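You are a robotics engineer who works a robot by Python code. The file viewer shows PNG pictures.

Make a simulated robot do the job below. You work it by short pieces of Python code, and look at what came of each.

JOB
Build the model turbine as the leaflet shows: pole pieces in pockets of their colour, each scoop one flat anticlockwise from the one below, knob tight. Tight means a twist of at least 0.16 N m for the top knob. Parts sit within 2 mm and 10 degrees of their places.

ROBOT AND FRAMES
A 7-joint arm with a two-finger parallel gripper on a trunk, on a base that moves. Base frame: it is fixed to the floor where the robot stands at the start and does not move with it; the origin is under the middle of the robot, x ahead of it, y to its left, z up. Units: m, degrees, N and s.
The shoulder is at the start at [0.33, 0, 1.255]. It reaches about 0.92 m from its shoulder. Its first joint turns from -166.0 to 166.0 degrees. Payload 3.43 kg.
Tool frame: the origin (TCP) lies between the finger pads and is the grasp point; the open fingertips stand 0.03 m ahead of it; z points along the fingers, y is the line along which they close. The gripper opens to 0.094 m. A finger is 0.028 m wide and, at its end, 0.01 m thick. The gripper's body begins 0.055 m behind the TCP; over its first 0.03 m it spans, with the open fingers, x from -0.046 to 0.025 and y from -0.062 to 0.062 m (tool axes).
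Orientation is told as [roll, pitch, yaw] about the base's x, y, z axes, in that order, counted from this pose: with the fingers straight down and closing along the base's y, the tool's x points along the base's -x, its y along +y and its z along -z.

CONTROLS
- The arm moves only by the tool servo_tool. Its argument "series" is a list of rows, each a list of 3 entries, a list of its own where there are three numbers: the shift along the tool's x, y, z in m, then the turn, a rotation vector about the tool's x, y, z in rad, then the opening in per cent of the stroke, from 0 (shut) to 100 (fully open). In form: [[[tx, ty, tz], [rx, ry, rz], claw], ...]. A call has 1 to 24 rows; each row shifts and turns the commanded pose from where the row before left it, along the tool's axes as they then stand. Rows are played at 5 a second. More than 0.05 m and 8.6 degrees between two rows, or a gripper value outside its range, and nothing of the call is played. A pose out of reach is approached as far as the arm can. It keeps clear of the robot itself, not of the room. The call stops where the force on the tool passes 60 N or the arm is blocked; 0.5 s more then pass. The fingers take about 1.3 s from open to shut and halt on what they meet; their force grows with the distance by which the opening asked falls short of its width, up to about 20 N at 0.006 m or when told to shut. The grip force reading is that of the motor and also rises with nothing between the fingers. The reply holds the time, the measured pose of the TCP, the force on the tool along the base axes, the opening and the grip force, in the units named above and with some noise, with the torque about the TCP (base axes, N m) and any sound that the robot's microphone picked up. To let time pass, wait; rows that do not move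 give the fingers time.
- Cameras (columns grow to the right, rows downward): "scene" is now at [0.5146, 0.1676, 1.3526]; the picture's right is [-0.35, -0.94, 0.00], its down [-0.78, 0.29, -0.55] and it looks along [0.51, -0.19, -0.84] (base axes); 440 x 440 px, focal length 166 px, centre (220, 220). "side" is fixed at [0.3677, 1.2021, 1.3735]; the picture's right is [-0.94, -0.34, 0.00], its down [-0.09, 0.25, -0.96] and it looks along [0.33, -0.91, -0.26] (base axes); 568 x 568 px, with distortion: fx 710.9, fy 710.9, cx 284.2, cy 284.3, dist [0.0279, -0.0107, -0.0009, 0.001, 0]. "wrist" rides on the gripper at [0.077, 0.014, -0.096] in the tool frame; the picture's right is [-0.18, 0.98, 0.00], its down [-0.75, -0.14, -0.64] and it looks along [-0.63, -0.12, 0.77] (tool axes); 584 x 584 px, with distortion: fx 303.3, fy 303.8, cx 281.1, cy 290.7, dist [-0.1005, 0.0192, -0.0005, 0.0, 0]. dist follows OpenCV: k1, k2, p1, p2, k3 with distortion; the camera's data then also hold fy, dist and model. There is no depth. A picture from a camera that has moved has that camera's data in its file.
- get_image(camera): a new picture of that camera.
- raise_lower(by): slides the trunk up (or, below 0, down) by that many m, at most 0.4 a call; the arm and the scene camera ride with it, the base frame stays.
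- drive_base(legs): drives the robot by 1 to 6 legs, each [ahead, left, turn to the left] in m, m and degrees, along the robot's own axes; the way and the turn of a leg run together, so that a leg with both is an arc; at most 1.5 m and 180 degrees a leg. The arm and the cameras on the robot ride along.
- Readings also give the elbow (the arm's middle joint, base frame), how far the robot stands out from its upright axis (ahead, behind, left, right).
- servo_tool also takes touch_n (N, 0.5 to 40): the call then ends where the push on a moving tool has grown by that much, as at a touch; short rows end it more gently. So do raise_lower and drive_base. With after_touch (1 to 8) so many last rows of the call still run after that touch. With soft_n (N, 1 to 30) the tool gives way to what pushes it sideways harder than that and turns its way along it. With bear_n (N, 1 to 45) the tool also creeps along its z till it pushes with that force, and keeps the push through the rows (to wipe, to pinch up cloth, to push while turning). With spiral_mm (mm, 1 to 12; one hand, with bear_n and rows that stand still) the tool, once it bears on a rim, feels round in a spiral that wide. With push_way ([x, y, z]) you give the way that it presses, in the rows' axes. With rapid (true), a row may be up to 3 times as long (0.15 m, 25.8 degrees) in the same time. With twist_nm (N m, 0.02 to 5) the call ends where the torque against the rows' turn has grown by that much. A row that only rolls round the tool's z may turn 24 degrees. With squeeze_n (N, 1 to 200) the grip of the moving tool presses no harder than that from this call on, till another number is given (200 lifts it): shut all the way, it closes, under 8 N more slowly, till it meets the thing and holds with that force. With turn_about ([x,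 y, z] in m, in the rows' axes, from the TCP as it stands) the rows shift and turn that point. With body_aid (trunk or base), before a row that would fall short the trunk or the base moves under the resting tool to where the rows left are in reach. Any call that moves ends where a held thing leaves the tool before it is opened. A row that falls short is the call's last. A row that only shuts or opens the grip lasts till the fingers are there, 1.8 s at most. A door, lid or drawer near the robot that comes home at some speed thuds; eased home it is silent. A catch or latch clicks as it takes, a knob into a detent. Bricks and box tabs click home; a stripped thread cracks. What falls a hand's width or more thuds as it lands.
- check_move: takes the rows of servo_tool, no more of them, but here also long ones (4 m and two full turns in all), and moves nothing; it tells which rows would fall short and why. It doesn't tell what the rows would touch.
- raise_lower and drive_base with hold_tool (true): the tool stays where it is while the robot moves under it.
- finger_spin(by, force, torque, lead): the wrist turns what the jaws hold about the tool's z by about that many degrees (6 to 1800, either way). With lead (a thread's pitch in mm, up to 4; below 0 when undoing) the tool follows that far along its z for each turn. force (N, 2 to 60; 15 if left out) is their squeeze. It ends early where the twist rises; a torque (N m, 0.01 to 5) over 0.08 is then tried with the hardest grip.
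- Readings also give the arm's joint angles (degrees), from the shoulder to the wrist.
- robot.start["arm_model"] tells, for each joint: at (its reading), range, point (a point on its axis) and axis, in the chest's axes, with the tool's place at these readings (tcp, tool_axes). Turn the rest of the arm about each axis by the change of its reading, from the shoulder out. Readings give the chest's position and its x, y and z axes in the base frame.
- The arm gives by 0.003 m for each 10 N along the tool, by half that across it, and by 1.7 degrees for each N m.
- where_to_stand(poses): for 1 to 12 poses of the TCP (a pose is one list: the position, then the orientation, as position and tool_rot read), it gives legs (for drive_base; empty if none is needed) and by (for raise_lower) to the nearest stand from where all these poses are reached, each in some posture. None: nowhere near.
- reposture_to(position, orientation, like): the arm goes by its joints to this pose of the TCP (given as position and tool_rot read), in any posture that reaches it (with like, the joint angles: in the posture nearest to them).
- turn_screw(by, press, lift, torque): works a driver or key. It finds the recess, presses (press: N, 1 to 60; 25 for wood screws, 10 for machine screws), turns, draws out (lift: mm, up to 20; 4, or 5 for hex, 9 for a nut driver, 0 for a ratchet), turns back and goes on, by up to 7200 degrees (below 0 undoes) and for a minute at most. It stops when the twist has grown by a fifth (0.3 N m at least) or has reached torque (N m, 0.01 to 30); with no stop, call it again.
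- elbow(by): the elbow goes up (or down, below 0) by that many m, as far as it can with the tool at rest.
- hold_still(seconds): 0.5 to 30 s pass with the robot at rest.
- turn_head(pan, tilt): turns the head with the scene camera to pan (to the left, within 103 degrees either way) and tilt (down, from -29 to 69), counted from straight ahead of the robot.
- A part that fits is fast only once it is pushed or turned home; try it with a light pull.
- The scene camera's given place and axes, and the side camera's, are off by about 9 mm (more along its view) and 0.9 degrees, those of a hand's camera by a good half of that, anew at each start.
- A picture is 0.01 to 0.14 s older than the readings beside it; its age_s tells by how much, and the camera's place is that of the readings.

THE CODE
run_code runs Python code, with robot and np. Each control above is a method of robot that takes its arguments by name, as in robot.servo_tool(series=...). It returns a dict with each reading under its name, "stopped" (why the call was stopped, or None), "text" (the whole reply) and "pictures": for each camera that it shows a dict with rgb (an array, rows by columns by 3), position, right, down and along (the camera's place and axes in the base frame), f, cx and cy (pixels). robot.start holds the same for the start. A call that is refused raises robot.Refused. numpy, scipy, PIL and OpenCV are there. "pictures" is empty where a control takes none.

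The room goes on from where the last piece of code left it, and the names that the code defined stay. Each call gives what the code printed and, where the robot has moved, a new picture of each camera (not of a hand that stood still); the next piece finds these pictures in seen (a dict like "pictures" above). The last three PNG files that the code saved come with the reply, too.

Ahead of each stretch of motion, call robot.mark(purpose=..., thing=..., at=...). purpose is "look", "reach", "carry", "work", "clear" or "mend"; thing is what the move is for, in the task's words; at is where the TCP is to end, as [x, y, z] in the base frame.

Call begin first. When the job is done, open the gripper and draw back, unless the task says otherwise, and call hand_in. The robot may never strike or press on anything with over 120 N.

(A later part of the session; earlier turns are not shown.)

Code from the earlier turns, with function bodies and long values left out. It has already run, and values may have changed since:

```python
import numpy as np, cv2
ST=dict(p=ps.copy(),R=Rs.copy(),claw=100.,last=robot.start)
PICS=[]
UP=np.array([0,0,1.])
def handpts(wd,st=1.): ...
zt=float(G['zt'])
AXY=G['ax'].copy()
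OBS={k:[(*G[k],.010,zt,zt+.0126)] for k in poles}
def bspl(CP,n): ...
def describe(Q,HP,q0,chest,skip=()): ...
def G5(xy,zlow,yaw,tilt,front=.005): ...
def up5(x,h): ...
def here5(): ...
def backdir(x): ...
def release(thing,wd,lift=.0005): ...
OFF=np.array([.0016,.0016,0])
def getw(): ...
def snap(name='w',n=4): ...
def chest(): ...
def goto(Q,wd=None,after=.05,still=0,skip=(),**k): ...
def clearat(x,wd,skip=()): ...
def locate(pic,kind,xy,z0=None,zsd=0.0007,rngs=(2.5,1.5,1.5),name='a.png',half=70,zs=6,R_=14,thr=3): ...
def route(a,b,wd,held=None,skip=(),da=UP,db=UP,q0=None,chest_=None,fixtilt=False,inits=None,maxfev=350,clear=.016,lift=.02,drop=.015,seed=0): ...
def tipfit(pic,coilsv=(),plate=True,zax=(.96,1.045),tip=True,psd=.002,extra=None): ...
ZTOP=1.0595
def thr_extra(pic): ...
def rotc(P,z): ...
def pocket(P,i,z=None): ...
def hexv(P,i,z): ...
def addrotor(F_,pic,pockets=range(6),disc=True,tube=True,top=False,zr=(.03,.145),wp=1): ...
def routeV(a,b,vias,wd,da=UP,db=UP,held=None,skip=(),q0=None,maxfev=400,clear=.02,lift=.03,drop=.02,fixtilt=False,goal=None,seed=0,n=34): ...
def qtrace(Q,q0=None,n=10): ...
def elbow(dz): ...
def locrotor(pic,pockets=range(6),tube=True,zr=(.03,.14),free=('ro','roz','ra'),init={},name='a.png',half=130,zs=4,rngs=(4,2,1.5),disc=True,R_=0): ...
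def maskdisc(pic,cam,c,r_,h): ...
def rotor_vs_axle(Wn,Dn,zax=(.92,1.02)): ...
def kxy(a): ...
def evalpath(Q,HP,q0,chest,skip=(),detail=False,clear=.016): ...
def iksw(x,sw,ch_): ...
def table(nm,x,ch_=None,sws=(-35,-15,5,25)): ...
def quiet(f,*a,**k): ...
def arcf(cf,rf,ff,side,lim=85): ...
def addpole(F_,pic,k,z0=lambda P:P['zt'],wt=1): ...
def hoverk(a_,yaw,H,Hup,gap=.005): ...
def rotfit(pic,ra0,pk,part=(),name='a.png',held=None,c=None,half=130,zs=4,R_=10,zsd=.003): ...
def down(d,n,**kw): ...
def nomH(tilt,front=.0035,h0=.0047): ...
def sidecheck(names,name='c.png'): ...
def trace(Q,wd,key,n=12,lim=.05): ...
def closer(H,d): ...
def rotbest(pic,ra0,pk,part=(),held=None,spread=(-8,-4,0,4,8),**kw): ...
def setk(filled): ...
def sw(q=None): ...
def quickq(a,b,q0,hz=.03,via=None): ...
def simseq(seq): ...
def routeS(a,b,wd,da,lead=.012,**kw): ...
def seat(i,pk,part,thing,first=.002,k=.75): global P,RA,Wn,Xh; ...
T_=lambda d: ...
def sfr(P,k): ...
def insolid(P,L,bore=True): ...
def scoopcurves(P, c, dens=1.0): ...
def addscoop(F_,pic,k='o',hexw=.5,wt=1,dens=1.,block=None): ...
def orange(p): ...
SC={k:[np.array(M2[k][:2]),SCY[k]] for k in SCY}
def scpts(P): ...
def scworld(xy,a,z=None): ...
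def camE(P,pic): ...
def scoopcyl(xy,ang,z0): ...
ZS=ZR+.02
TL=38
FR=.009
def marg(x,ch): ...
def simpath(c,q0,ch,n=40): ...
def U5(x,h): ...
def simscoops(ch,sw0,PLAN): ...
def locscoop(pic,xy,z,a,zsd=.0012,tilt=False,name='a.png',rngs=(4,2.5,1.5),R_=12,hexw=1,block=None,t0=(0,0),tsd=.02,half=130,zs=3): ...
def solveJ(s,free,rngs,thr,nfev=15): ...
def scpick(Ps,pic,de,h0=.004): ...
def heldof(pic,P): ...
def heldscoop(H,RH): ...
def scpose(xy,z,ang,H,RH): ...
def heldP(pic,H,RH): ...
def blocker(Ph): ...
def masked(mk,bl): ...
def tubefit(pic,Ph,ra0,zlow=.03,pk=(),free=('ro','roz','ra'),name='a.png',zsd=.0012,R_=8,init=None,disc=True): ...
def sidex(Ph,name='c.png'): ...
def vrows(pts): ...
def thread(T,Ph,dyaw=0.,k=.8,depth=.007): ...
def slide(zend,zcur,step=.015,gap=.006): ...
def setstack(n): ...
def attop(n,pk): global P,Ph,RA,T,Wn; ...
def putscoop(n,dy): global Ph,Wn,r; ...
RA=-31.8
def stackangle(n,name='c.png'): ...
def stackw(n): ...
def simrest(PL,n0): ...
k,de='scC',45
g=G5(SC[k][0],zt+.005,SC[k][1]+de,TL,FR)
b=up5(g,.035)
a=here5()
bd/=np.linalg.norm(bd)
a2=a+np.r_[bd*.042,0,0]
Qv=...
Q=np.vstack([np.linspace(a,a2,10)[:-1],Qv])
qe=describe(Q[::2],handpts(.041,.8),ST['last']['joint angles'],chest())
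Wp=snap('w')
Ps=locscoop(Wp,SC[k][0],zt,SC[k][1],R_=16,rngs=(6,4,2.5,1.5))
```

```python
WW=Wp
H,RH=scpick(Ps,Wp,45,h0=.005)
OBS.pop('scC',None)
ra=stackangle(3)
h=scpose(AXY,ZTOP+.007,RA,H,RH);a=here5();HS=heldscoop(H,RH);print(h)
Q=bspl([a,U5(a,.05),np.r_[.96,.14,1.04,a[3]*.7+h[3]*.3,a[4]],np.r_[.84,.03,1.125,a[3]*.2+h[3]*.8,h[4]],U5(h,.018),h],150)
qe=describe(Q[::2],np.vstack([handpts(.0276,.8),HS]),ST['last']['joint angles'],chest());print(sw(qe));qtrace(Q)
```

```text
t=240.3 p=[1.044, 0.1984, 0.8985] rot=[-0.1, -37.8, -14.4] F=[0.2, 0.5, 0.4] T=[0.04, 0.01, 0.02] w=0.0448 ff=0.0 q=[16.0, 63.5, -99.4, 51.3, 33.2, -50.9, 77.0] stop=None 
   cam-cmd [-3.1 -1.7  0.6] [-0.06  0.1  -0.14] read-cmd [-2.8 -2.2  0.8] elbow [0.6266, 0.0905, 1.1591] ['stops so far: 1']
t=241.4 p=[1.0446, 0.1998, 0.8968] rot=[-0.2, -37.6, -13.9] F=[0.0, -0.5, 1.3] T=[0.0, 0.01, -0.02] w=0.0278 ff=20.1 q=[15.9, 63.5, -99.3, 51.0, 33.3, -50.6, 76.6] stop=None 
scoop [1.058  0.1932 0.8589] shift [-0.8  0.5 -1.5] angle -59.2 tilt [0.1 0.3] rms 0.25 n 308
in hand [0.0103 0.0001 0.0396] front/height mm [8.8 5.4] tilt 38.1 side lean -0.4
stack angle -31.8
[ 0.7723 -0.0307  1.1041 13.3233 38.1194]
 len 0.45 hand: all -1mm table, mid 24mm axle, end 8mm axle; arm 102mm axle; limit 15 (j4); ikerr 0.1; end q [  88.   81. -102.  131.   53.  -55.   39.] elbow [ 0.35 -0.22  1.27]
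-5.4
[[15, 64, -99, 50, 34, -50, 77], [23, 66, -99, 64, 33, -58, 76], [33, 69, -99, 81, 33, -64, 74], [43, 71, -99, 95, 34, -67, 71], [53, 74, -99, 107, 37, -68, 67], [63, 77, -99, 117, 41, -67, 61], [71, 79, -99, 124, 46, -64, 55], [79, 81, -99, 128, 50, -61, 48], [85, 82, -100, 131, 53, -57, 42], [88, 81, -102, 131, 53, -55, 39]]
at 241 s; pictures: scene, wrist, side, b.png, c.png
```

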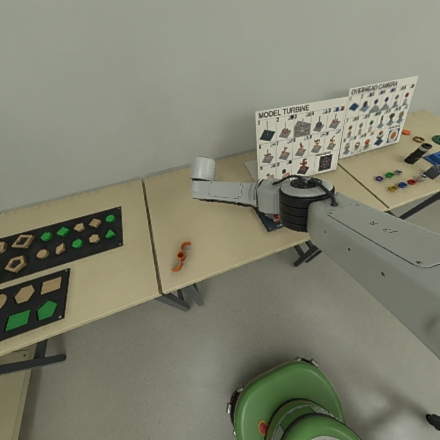

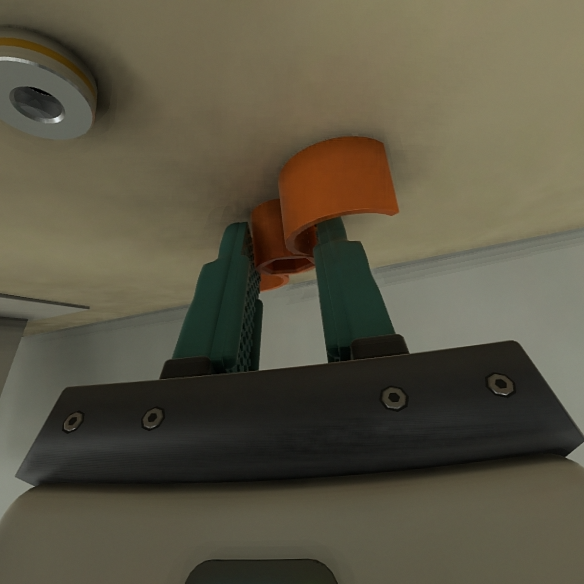

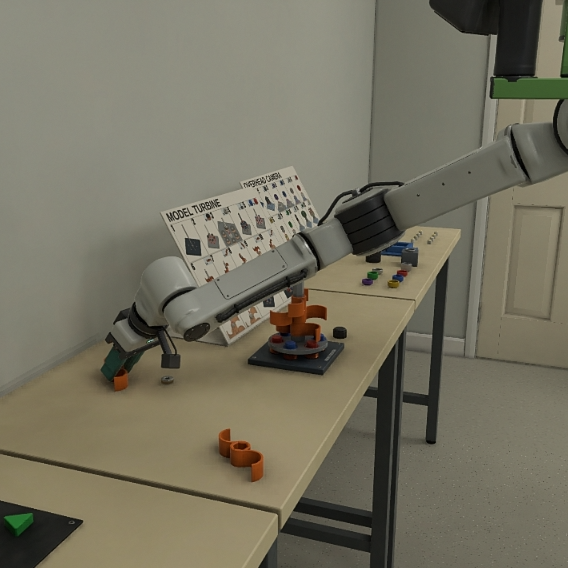

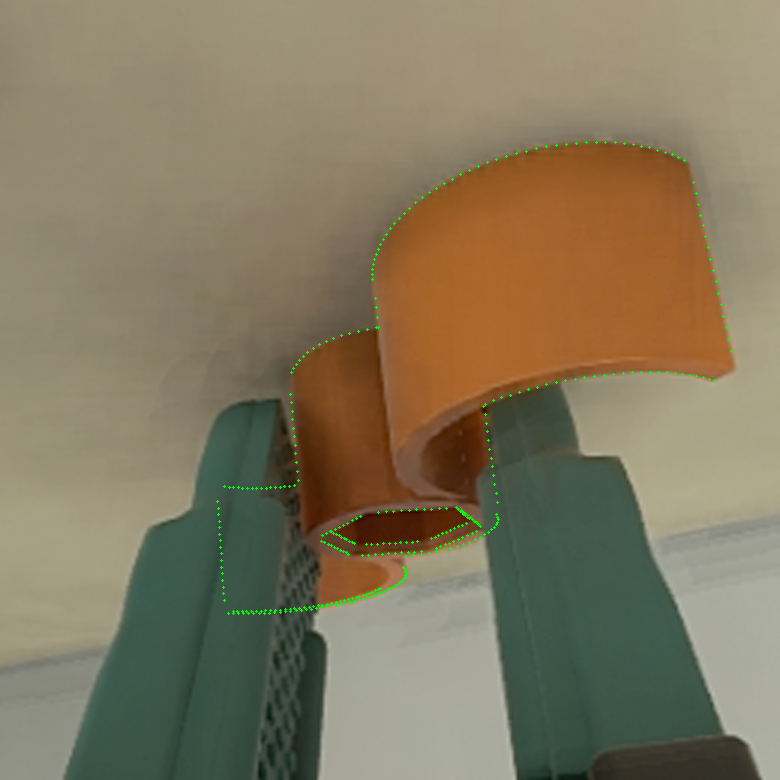

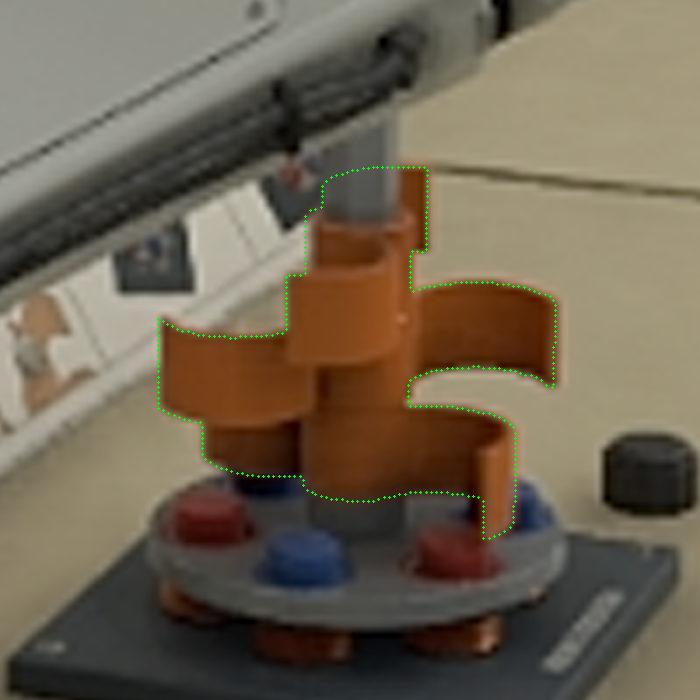

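```python
WW2=PICS[-1]
robot.mark(purpose='carry',thing='fourth scoop',at=(scpose(AXY,ZS+.078,RA,H,RH)[:3]+OFF).tolist())
r=goto(Q,still=1)
dy=attop(3,());Pl=stackw(3)
```

```text
t=244.4 p=[0.772, -0.0332, 1.103] rot=[0.0, -38.2, 13.3] F=[-0.2, 0.7, -0.4] T=[0.0, -0.02, -0.03] w=0.0278 ff=19.9 q=[88.6, 83.4, -103.0, 131.4, 53.1, -53.0, 39.6] stop=None 
   cam-cmd [-3.1 -3.4 -1.8] [ 0.03 -0.12 -0.08] read-cmd [-1.9 -4.1 -1.1] elbow [0.3452, -0.2206, 1.2771] ['stops so far: 1']
scoop [ 0.7853 -0.0302  1.0647] shift [ 0.1  0.1 -0.1] angle -31.8 tilt [ 0.4 -0. ] rms 0.20 n 282
tube top [-2.4 -2.1 -0.4] angle -31.7 e [-0.   -0.   -0.04] rms 0.13 n 201 {}
hub - tube [-0.4877 -1.1803 27.0486] turn needed 0.1 scoop angle - first scoop 179.9
scoop [ 0.7852 -0.0288  0.9577] shift [-0.5  0.2 -0.1] angle 87.1 tilt [0. 0.] rms 0.49 n 315
held minus top of stack: 61.1 deg [ 0.1 -1.3] dz 107.0
at 244 s; pictures: scene, wrist, side, a.png, b.png
```

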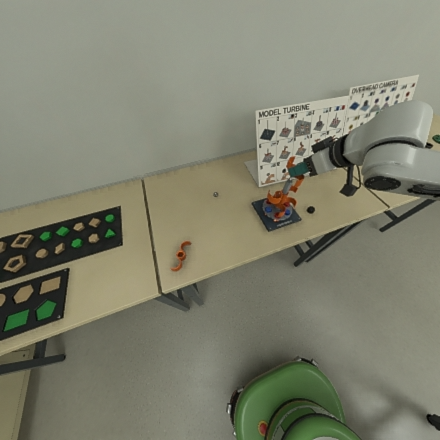

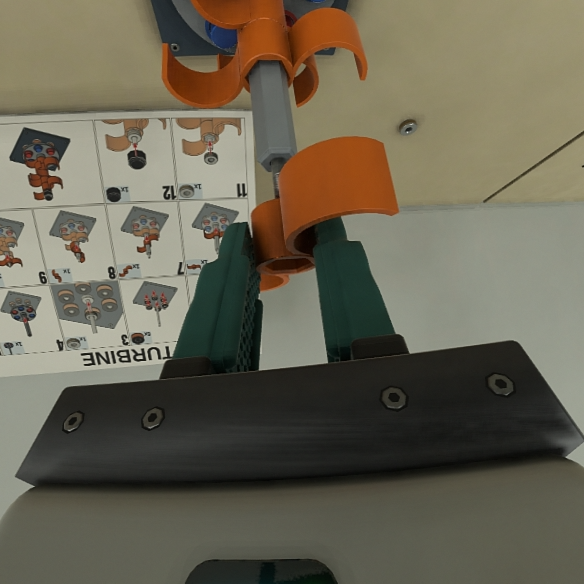

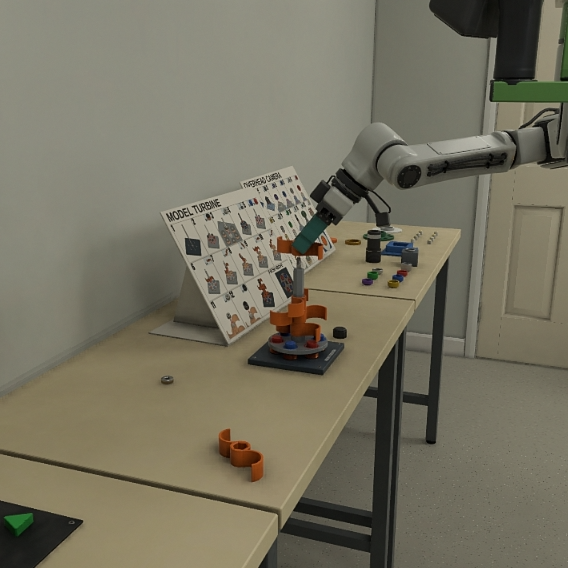

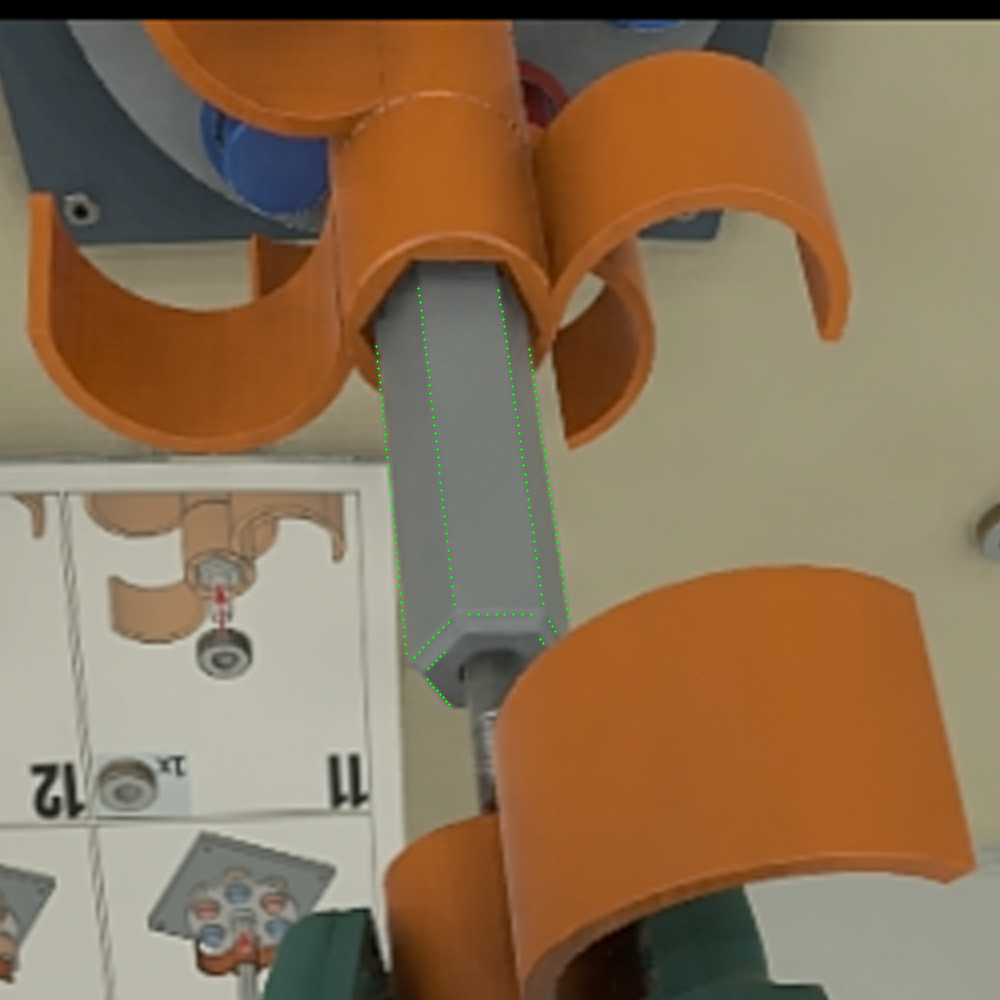

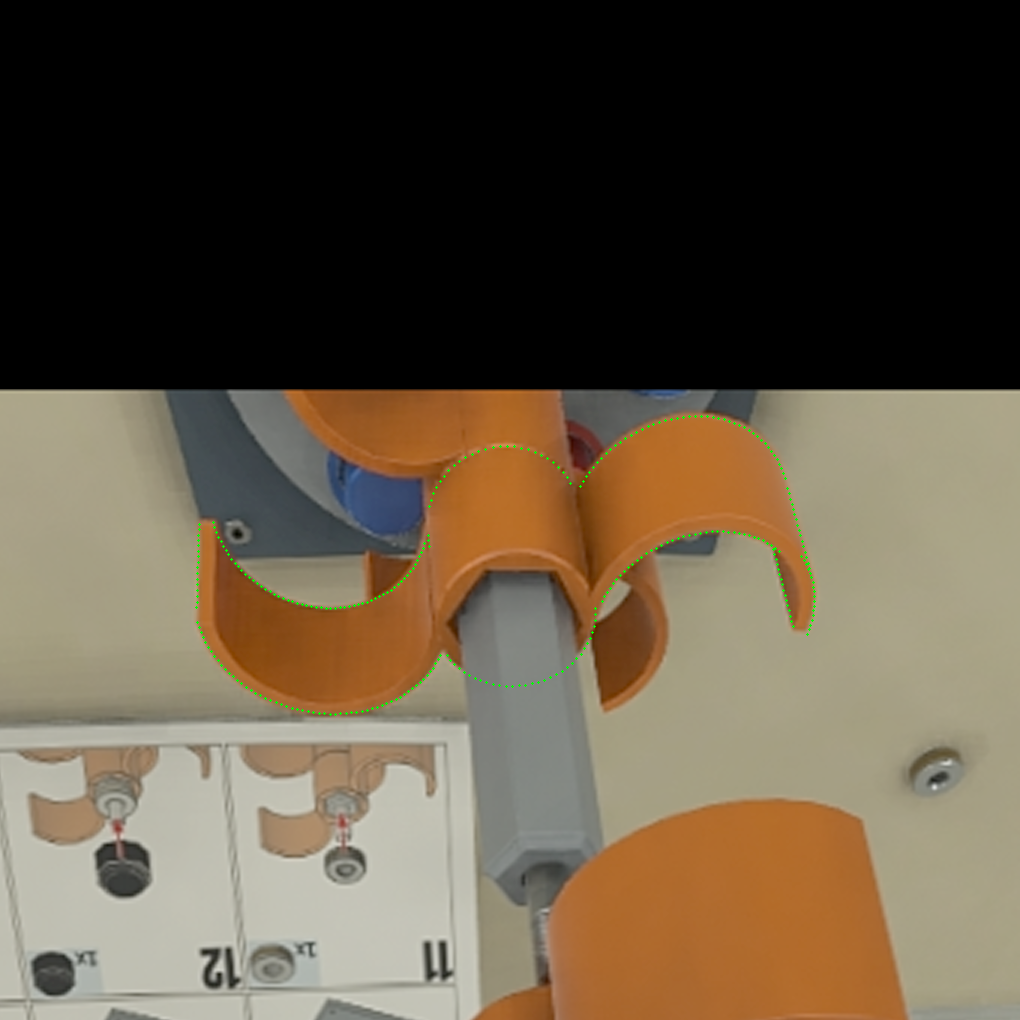

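```python
putscoop(3,dy)
```

```text
t=246.2 p=[0.7729, -0.0313, 1.069] rot=[-0.1, -38.2, 13.3] F=[0.1, 0.5, -0.2] T=[-0.03, 0.0, -0.02] w=0.0278 ff=20.0 q=[88.5, 79.3, -106.4, 129.5, 48.3, -52.5, 38.9] stop=None 
   cam-cmd [-0.9 -3.2 -1.1] [ 0.03 -0.27 -0.1 ] read-cmd [-1.4 -3.1 -1. ] elbow [0.3448, -0.2161, 1.2493] ['stops so far: 1']
hub bottom 1.031885361611098
t=247.5 p=[0.7711, -0.0313, 1.0264] rot=[0.0, -38.2, 13.3] F=[-0.2, 0.1, 0.5] T=[-0.03, 0.0, -0.03] w=0.0278 ff=19.9 q=[89.0, 74.4, -110.4, 126.6, 43.0, -51.1, 37.3] stop=None 
   cam-cmd [-2.7 -3.4 -1.5] [ 0.01 -0.13  0.03] read-cmd [-3.2 -3.1 -1.9] elbow [0.343, -0.207, 1.2155] ['stops so far: 1']
t=248.9 p=[0.7736, -0.0318, 1.0214] rot=[0.0, -38.2, 13.3] F=[0.4, 1.1, 0.3] T=[-0.01, -0.04, 0.03] w=0.0278 ff=20.2 q=[89.0, 73.7, -110.9, 126.1, 42.4, -51.0, 37.0] stop=stopped in row 4: the force on the tool changed by as much as was asked; the commanded pose now lies on the row's line, as far along as the tool got 
   cam-cmd [-1.  -2.9  0.7] [ 0.03 -0.21  0.02] read-cmd [-0.7 -3.6 -0.7] elbow [0.3425, -0.2033, 1.2113] ['stops so far: 1']
last sank 6.2
scoop [ 0.7868 -0.029   0.9856] shift [-0.8 -0.2  0.2] angle -32.3 tilt [ 0.4 -0.1] rms 0.30 n 197
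scoop [ 0.7872 -0.0285  0.9594] shift [ 0.4  0.5 -0.2] angle -92.6 tilt [0. 0.] rms 0.31 n 154
step up 26.2 mm, turn 60.3, off axis [-0.4289 -0.4668]
at 249 s; pictures: scene, wrist, side, b.png
```

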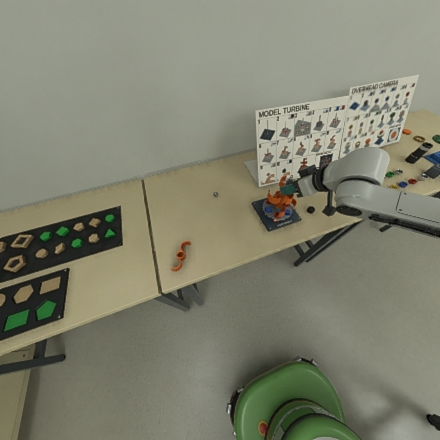

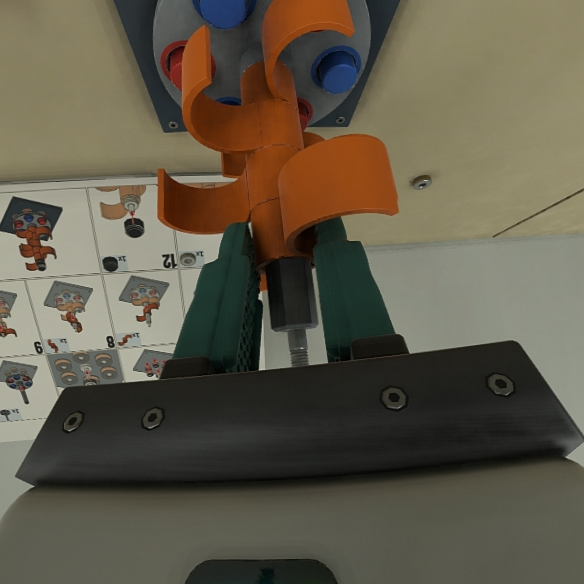

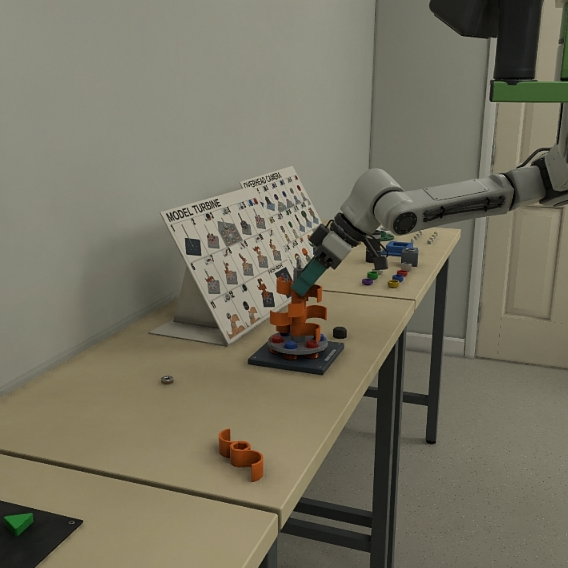

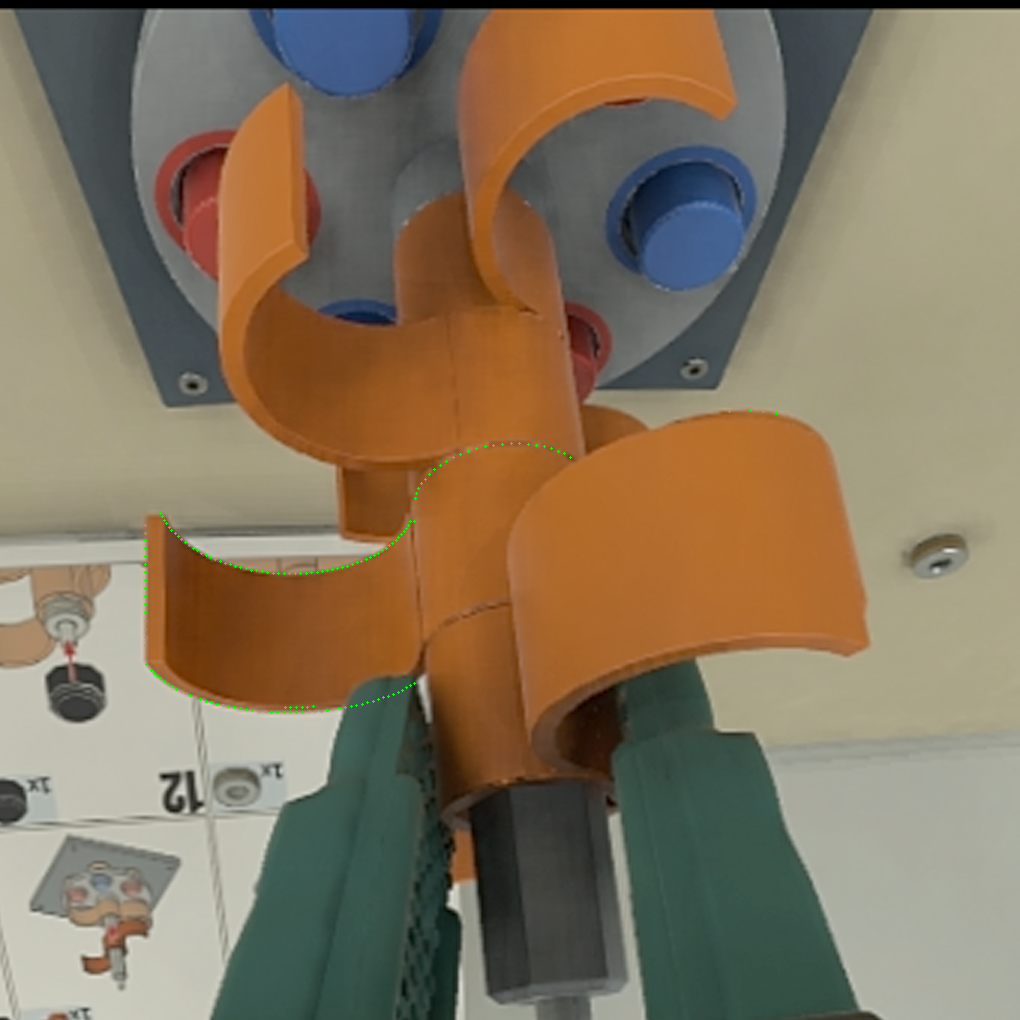

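```python
r=release('fourth scoop',.041,lift=.0005)
RA=-32.;setstack(4)
k,de='scA',45
g=G5(SC[k][0],zt+.005,SC[k][1]+de,TL,FR);b=up5(g,.035);a=here5();bd=backdir(a)*.7+UP*.35;bd/=np.linalg.norm(bd)
a2=a+np.r_[bd*.042,0,0]
for v1,v2 in[([.75,.07,1.09,10,36],[.75,.27,1.0,0,36]),([.76,.08,1.09,10,33],[.77,.28,1.0,0,33]),([.735,.07,1.08,10,38],[.72,.27,1.0,0,38])]:
    Qv=bspl([a2,a2+np.r_[bd*.03,0,0],v1,v2,b+np.r_[UP*.018,0,0],b],150)
    Q=np.vstack([np.linspace(a,a2,10)[:-1],Qv]);qe=describe(Q[::2],handpts(.041,.8),ST['last']['joint angles'],chest());print(sw(qe));trace(Q,.041,'axle',lim=.14,n=12)
qtrace(Q)
```

```text
t=249.9 p=[0.7716, -0.0314, 1.0223] rot=[-0.1, -38.2, 13.3] F=[-0.2, -0.9, 0.2] T=[-0.03, 0.01, 0.01] w=0.0407 ff=0.0 q=[89.2, 73.6, -110.9, 126.3, 42.2, -51.1, 37.1] stop=None 
   cam-cmd [-3.1 -3.1  0.1] [-0.12 -0.22 -0.14] read-cmd [-2.7 -3.2 -0.3] elbow [0.3392, -0.2089, 1.2092] ['stops so far: 1']
 len 0.51 hand: all 5mm S3, mid 8mm axle, end 16mm scA; arm 140mm table; limit 6 (j4); ikerr 0.1; end q [  25.   48. -111.  115.    6. -101.  100.] elbow [0.56 0.07 1.07]
-33.6
axle [(0, 15.7), (23, 15.7), (45, 16.3), (54, 14.2), (60, 9.2), (66, 7.9), (73, 8.7), (81, 18.5), (92, 99.0), (106, 99.0), (122, 99.0), (139, 99.0)]
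 len 0.52 hand: all 5mm S3, mid 6mm axle, end 16mm scA; arm 151mm table; limit 8 (j4); ikerr 0.1; end q [  24.   51. -113.  115.    9. -100.  104.] elbow [0.57 0.06 1.08]
-29.1
axle [(0, 15.7), (23, 15.7), (45, 16.3), (54, 13.7), (59, 8.8), (65, 6.2), (72, 6.6), (81, 17.7), (90, 99.0), (104, 99.0), (121, 99.0), (139, 99.0)]
 len 0.51 hand: all 5mm S3, mid 8mm axle, end 16mm scA; arm 128mm table; limit 4 (j4); ikerr 0.2; end q [  25.   44. -109.  114.    3. -101.   96.] elbow [0.54 0.07 1.05]
-38.3
axle [(0, 15.7), (23, 15.7), (45, 16.3), (54, 14.3), (60, 9.9), (66, 8.7), (71, 9.4), (79, 18.4), (90, 99.0), (104, 99.0), (120, 99.0), (138, 99.0)]
[[89, 74, -111, 126, 43, -51, 37], [92, 79, -107, 133, 47, -53, 39], [91, 78, -107, 138, 44, -59, 45], [85, 73, -109, 142, 35, -67, 54], [76, 67, -113, 143, 25, -78, 65], [66, 61, -116, 141, 17, -87, 73], [53, 55, -116, 136, 10, -95, 81], [40, 49, -113, 128, 6, -101, 88], [29, 45, -110, 119, 4, -103, 93], [25, 44, -109, 114, 3, -101, 96]]
at 250 s; pictures: scene, wrist, side
```

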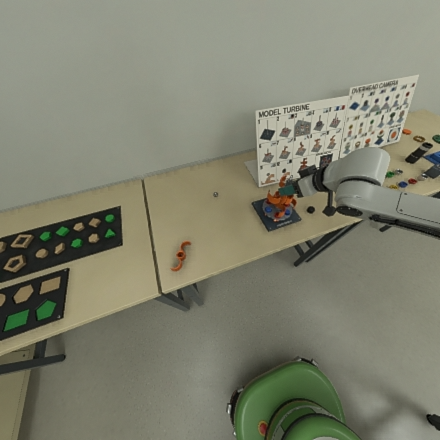

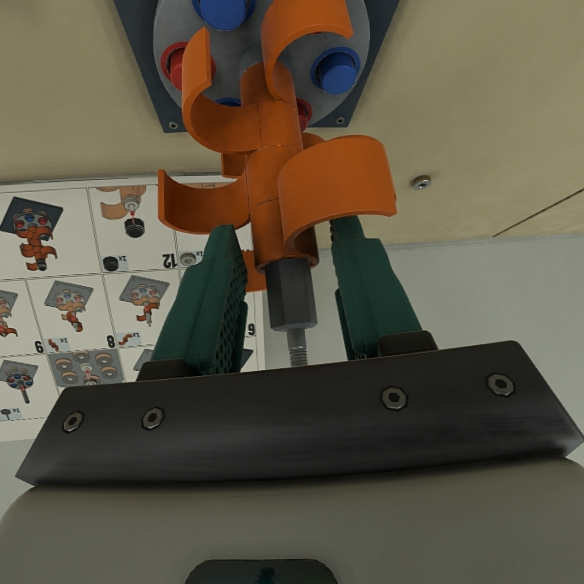

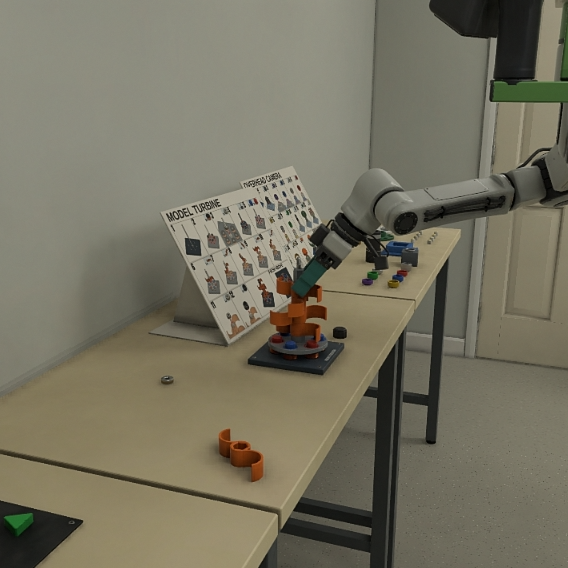

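```python
TL=29
g=G5(SC[k][0],zt+.005,SC[k][1]+de,TL,FR);b=up5(g,.035)
a2=a+np.r_[bd*.055,0,0]
Qv=bspl([a2,a2+np.r_[bd*.03,0,0],[.755,.08,1.10,9,33],[.745,.28,1.0,0,29],b+np.r_[UP*.018,0,0],b],150)
Q=np.vstack([np.linspace(a,a2,10)[:-1],Qv]);qe=describe(Q[::2],handpts(.041,.8),ST['last']['joint angles'],chest());print(sw(qe));trace(Q,.041,'axle',lim=.14,n=12);qtrace(Q)
print(clearat(g,.045),clearat(G5(AXY,ZS+.104+.005,RA+60+45,TL,FR),.041))
top=G5(AXY,1.072,RA+60+de,TL,FR)
q_,t=simpath([g,U5(g,.05),np.r_[.77,.26,1.03,15,TL],np.r_[.79,.06,1.125,57,TL],U5(top,.018),top],qe,chest());print(t,q_.round())
```

```text
len 0.53 hand: all 5mm S3, mid 10mm tube, end 16mm scA; arm 175mm table; limit 6 (j4); ikerr 0.2; end q [  23.   55. -109.  116.   22.  -98.  103.] elbow [0.59 0.06 1.1 ]
-26.1
axle [(0, 15.7), (31, 15.7), (58, 18.6), (65, 19.0), (72, 18.6), (76, 18.5), (82, 18.5), (87, 99.0), (97, 99.0), (107, 99.0), (121, 99.0), (138, 99.0)]
[[89, 74, -111, 126, 43, -51, 37], [93, 80, -106, 134, 49, -54, 39], [89, 80, -105, 138, 47, -60, 46], [81, 78, -105, 140, 42, -69, 57], [69, 74, -107, 140, 37, -79, 69], [59, 70, -109, 138, 32, -86, 79], [47, 65, -111, 133, 28, -93, 88], [35, 60, -110, 127, 26, -97, 96], [27, 57, -109, 120, 24, -99, 101], [23, 55, -109, 116, 22, -98, 103]]
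{'scA': np.float64(8.0), 'low': np.float64(58.2)} {'axle': np.float64(16.5), 'tube': np.float64(10.0), 'S3': np.float64(5.0), 'low': np.float64(207.8)}
[14 j4 q6<-53 sw 3] [ 77.  89. -92. 106. 110. -68. -48.]
at 250 s; pictures: none, as the robot has not moved
```

```python
robot.mark(purpose='reach',thing='fifth scoop',at=(g[:3]+OFF).tolist())
r=goto(Q,wd=.045,after=.18,still=1,step=.038)
Wp=snap('w');Ps=locscoop(Wp,SC[k][0],zt,SC[k][1],R_=16,rngs=(6,4,2.5,1.5))
```

```text
opened clearance 18 mm scA
t=253.7 p=[0.7192, 0.3844, 0.9315] rot=[0.0, -29.0, -6.6] F=[0.5, -0.7, -0.1] T=[0.0, 0.03, 0.01] w=0.0447 ff=0.0 q=[24.3, 52.7, -109.8, 115.3, 20.1, -97.4, 101.6] stop=None 
   cam-cmd [-2.3 -3.  -2. ] [-0.04 -0.04  0.27] read-cmd [-2.2 -3.7 -2.1] elbow [0.5777, 0.0586, 1.1015] ['stops so far: 1']
scoop [0.7317 0.385  0.8581] shift [ 0.6 -0.2 -2.5] angle -50.8 tilt [0. 0.] rms 0.22 n 400
at 254 s; pictures: scene, wrist, side, a.png
```

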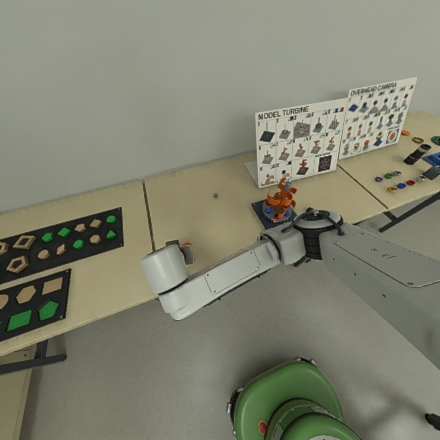

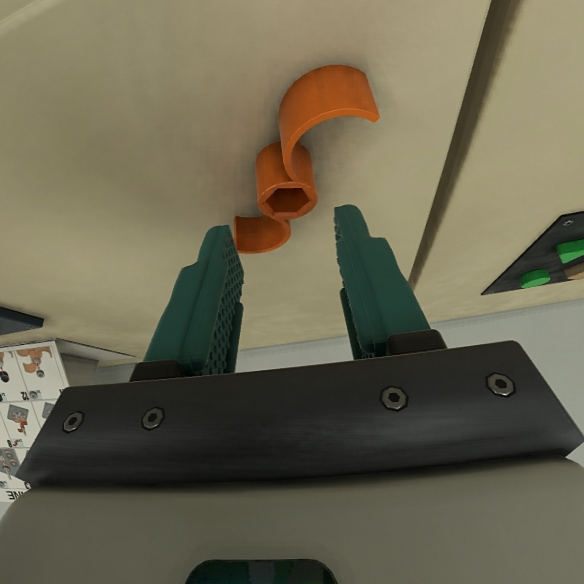

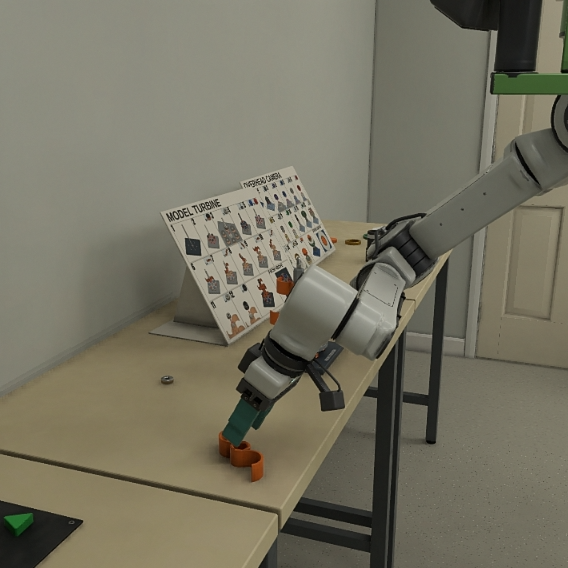

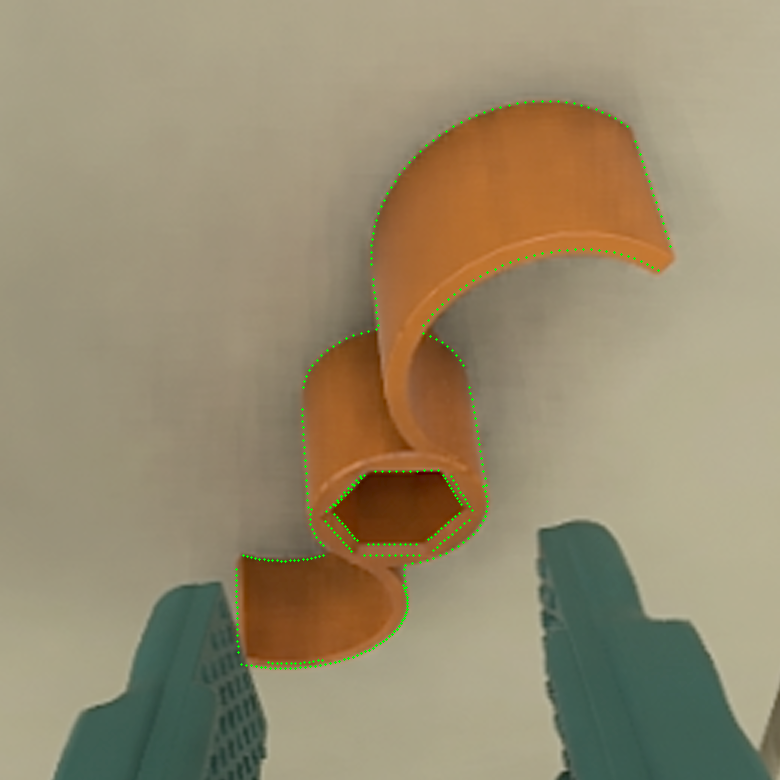

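```python
H,RH=scpick(Ps,Wp,45,h0=.0058)
OBS.pop('scA',None)
h=scpose(AXY,ZTOP+.007,RA+60,H,RH);a=here5();HS=heldscoop(H,RH);print(h)
Q=bspl([a,U5(a,.05),np.r_[.765,.27,1.03,a[3]*.72+h[3]*.28,a[4]],np.r_[.79,.07,1.13,a[3]*.2+h[3]*.8,h[4]],U5(h,.018),h],150)
qe=describe(Q[::2],np.vstack([handpts(.0276,.8),HS]),ST['last']['joint angles'],chest());print(sw(qe));qtrace(Q)
```

```text
t=255.5 p=[0.7201, 0.3874, 0.8991] rot=[0.1, -29.0, -6.0] F=[0.0, 0.0, 0.1] T=[0.01, 0.0, -0.01] w=0.0447 ff=0.0 q=[24.1, 51.4, -112.4, 111.0, 18.0, -92.9, 101.9] stop=None 
   cam-cmd [-3.4 -3.2  1.1] [ 0.06  0.   -0.02] read-cmd [-4.  -3.1  0.4] elbow [0.5727, 0.0623, 1.0924] ['stops so far: 1']
t=256.4 p=[0.7204, 0.3876, 0.8992] rot=[0.1, -29.0, -6.0] F=[-0.9, 0.1, 0.3] T=[0.0, -0.02, -0.01] w=0.0277 ff=20.3 q=[24.1, 51.4, -112.4, 111.0, 18.0, -92.9, 101.8] stop=None 
scoop [0.7321 0.3846 0.8608] shift [ 0.4 -0.4  2.6] angle -50.6 tilt [0.3 0.5] rms 0.25 n 297
in hand [0.0079 0.     0.0404] front/height mm [10.4  6.2] tilt 29.5 side lean -0.2
[ 0.7844 -0.0393  1.1056 72.7328 29.4618]
 len 0.52 hand: all -2mm table, mid 24mm axle, end 8mm axle; arm 145mm table; limit 14 (j4); ikerr 0.2; end q [ 77.  87. -92. 106. 108. -68. -48.] elbow [ 0.42 -0.21  1.32]
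1.8
[[23, 51, -112, 110, 18, -92, 102], [27, 55, -110, 117, 22, -95, 98], [36, 61, -110, 125, 26, -91, 88], [47, 68, -109, 131, 34, -82, 73], [58, 76, -106, 133, 45, -70, 54], [67, 85, -102, 131, 65, -58, 28], [73, 90, -98, 125, 85, -54, 0], [76, 90, -94, 117, 100, -60, -25], [77, 89, -91, 110, 107, -66, -41], [77, 87, -92, 106, 108, -68, -48]]
at 256 s; pictures: scene, wrist, side, b.png
```

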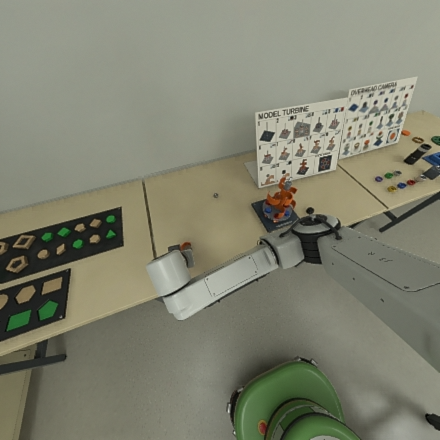

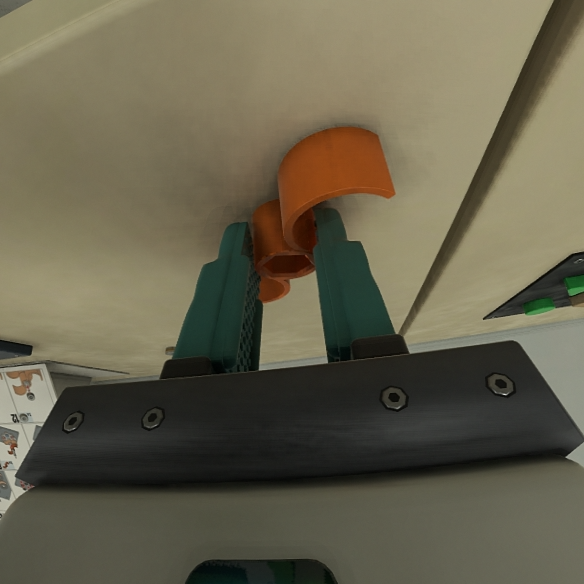

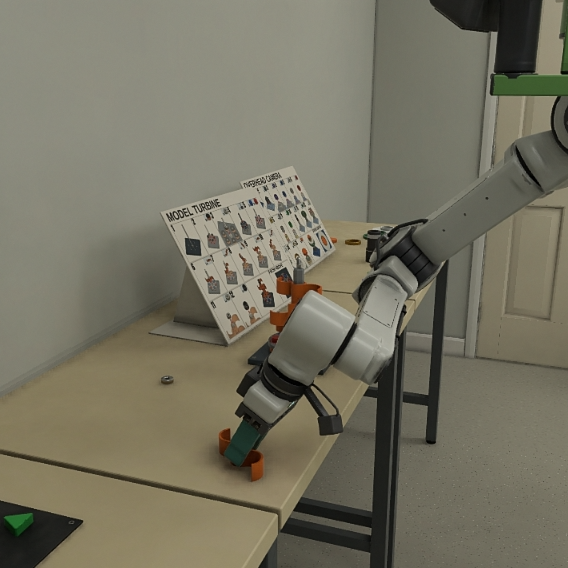

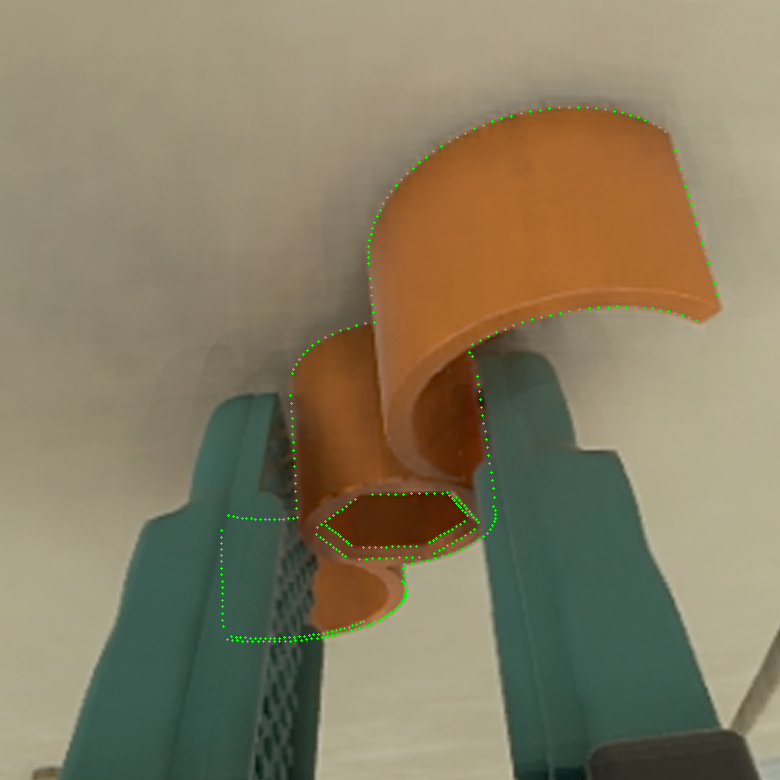

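```python
robot.mark(purpose='carry',thing='fifth scoop',at=(scpose(AXY,ZS+.104,RA+60,H,RH)[:3]+OFF).tolist())
r=goto(Q,still=1)
dy=attop(4,());Pl=stackw(4)
```

```text
t=260.0 p=[0.7833, -0.0422, 1.1059] rot=[-0.1, -29.3, 72.9] F=[0.2, 0.7, -0.5] T=[0.0, 0.03, -0.03] w=0.0277 ff=20.6 q=[77.2, 87.0, -92.3, 105.6, 108.2, -68.2, -49.0] stop=None 
   cam-cmd [-2.4 -4.3  0. ] [-0.06 -0.02  0.08] read-cmd [-2.7 -4.5  0.3] elbow [0.4157, -0.208, 1.3197] ['stops so far: 1']
scoop [ 0.7857 -0.0314  1.0663] shift [-0.1 -0.2 -0.2] angle 28.2 tilt [-0.2  0.3] rms 0.24 n 284
tube top [-1.2 -1.6  0.4] angle -32.8 e [ 0. -0. -0.] rms 0.19 n 155 {}
hub - tube [-1.2575 -3.002  27.8559] turn needed -1.0 scoop angle - first scoop 61.0
scoop [ 0.7863 -0.0288  0.9849] shift [-0.7 -0.4  0.3] angle 147.0 tilt [0. 0.] rms 0.44 n 297
held minus top of stack: 61.1 deg [-0.6 -2.6] dz 81.4
at 260 s; pictures: scene, wrist, side, a.png, b.png
```

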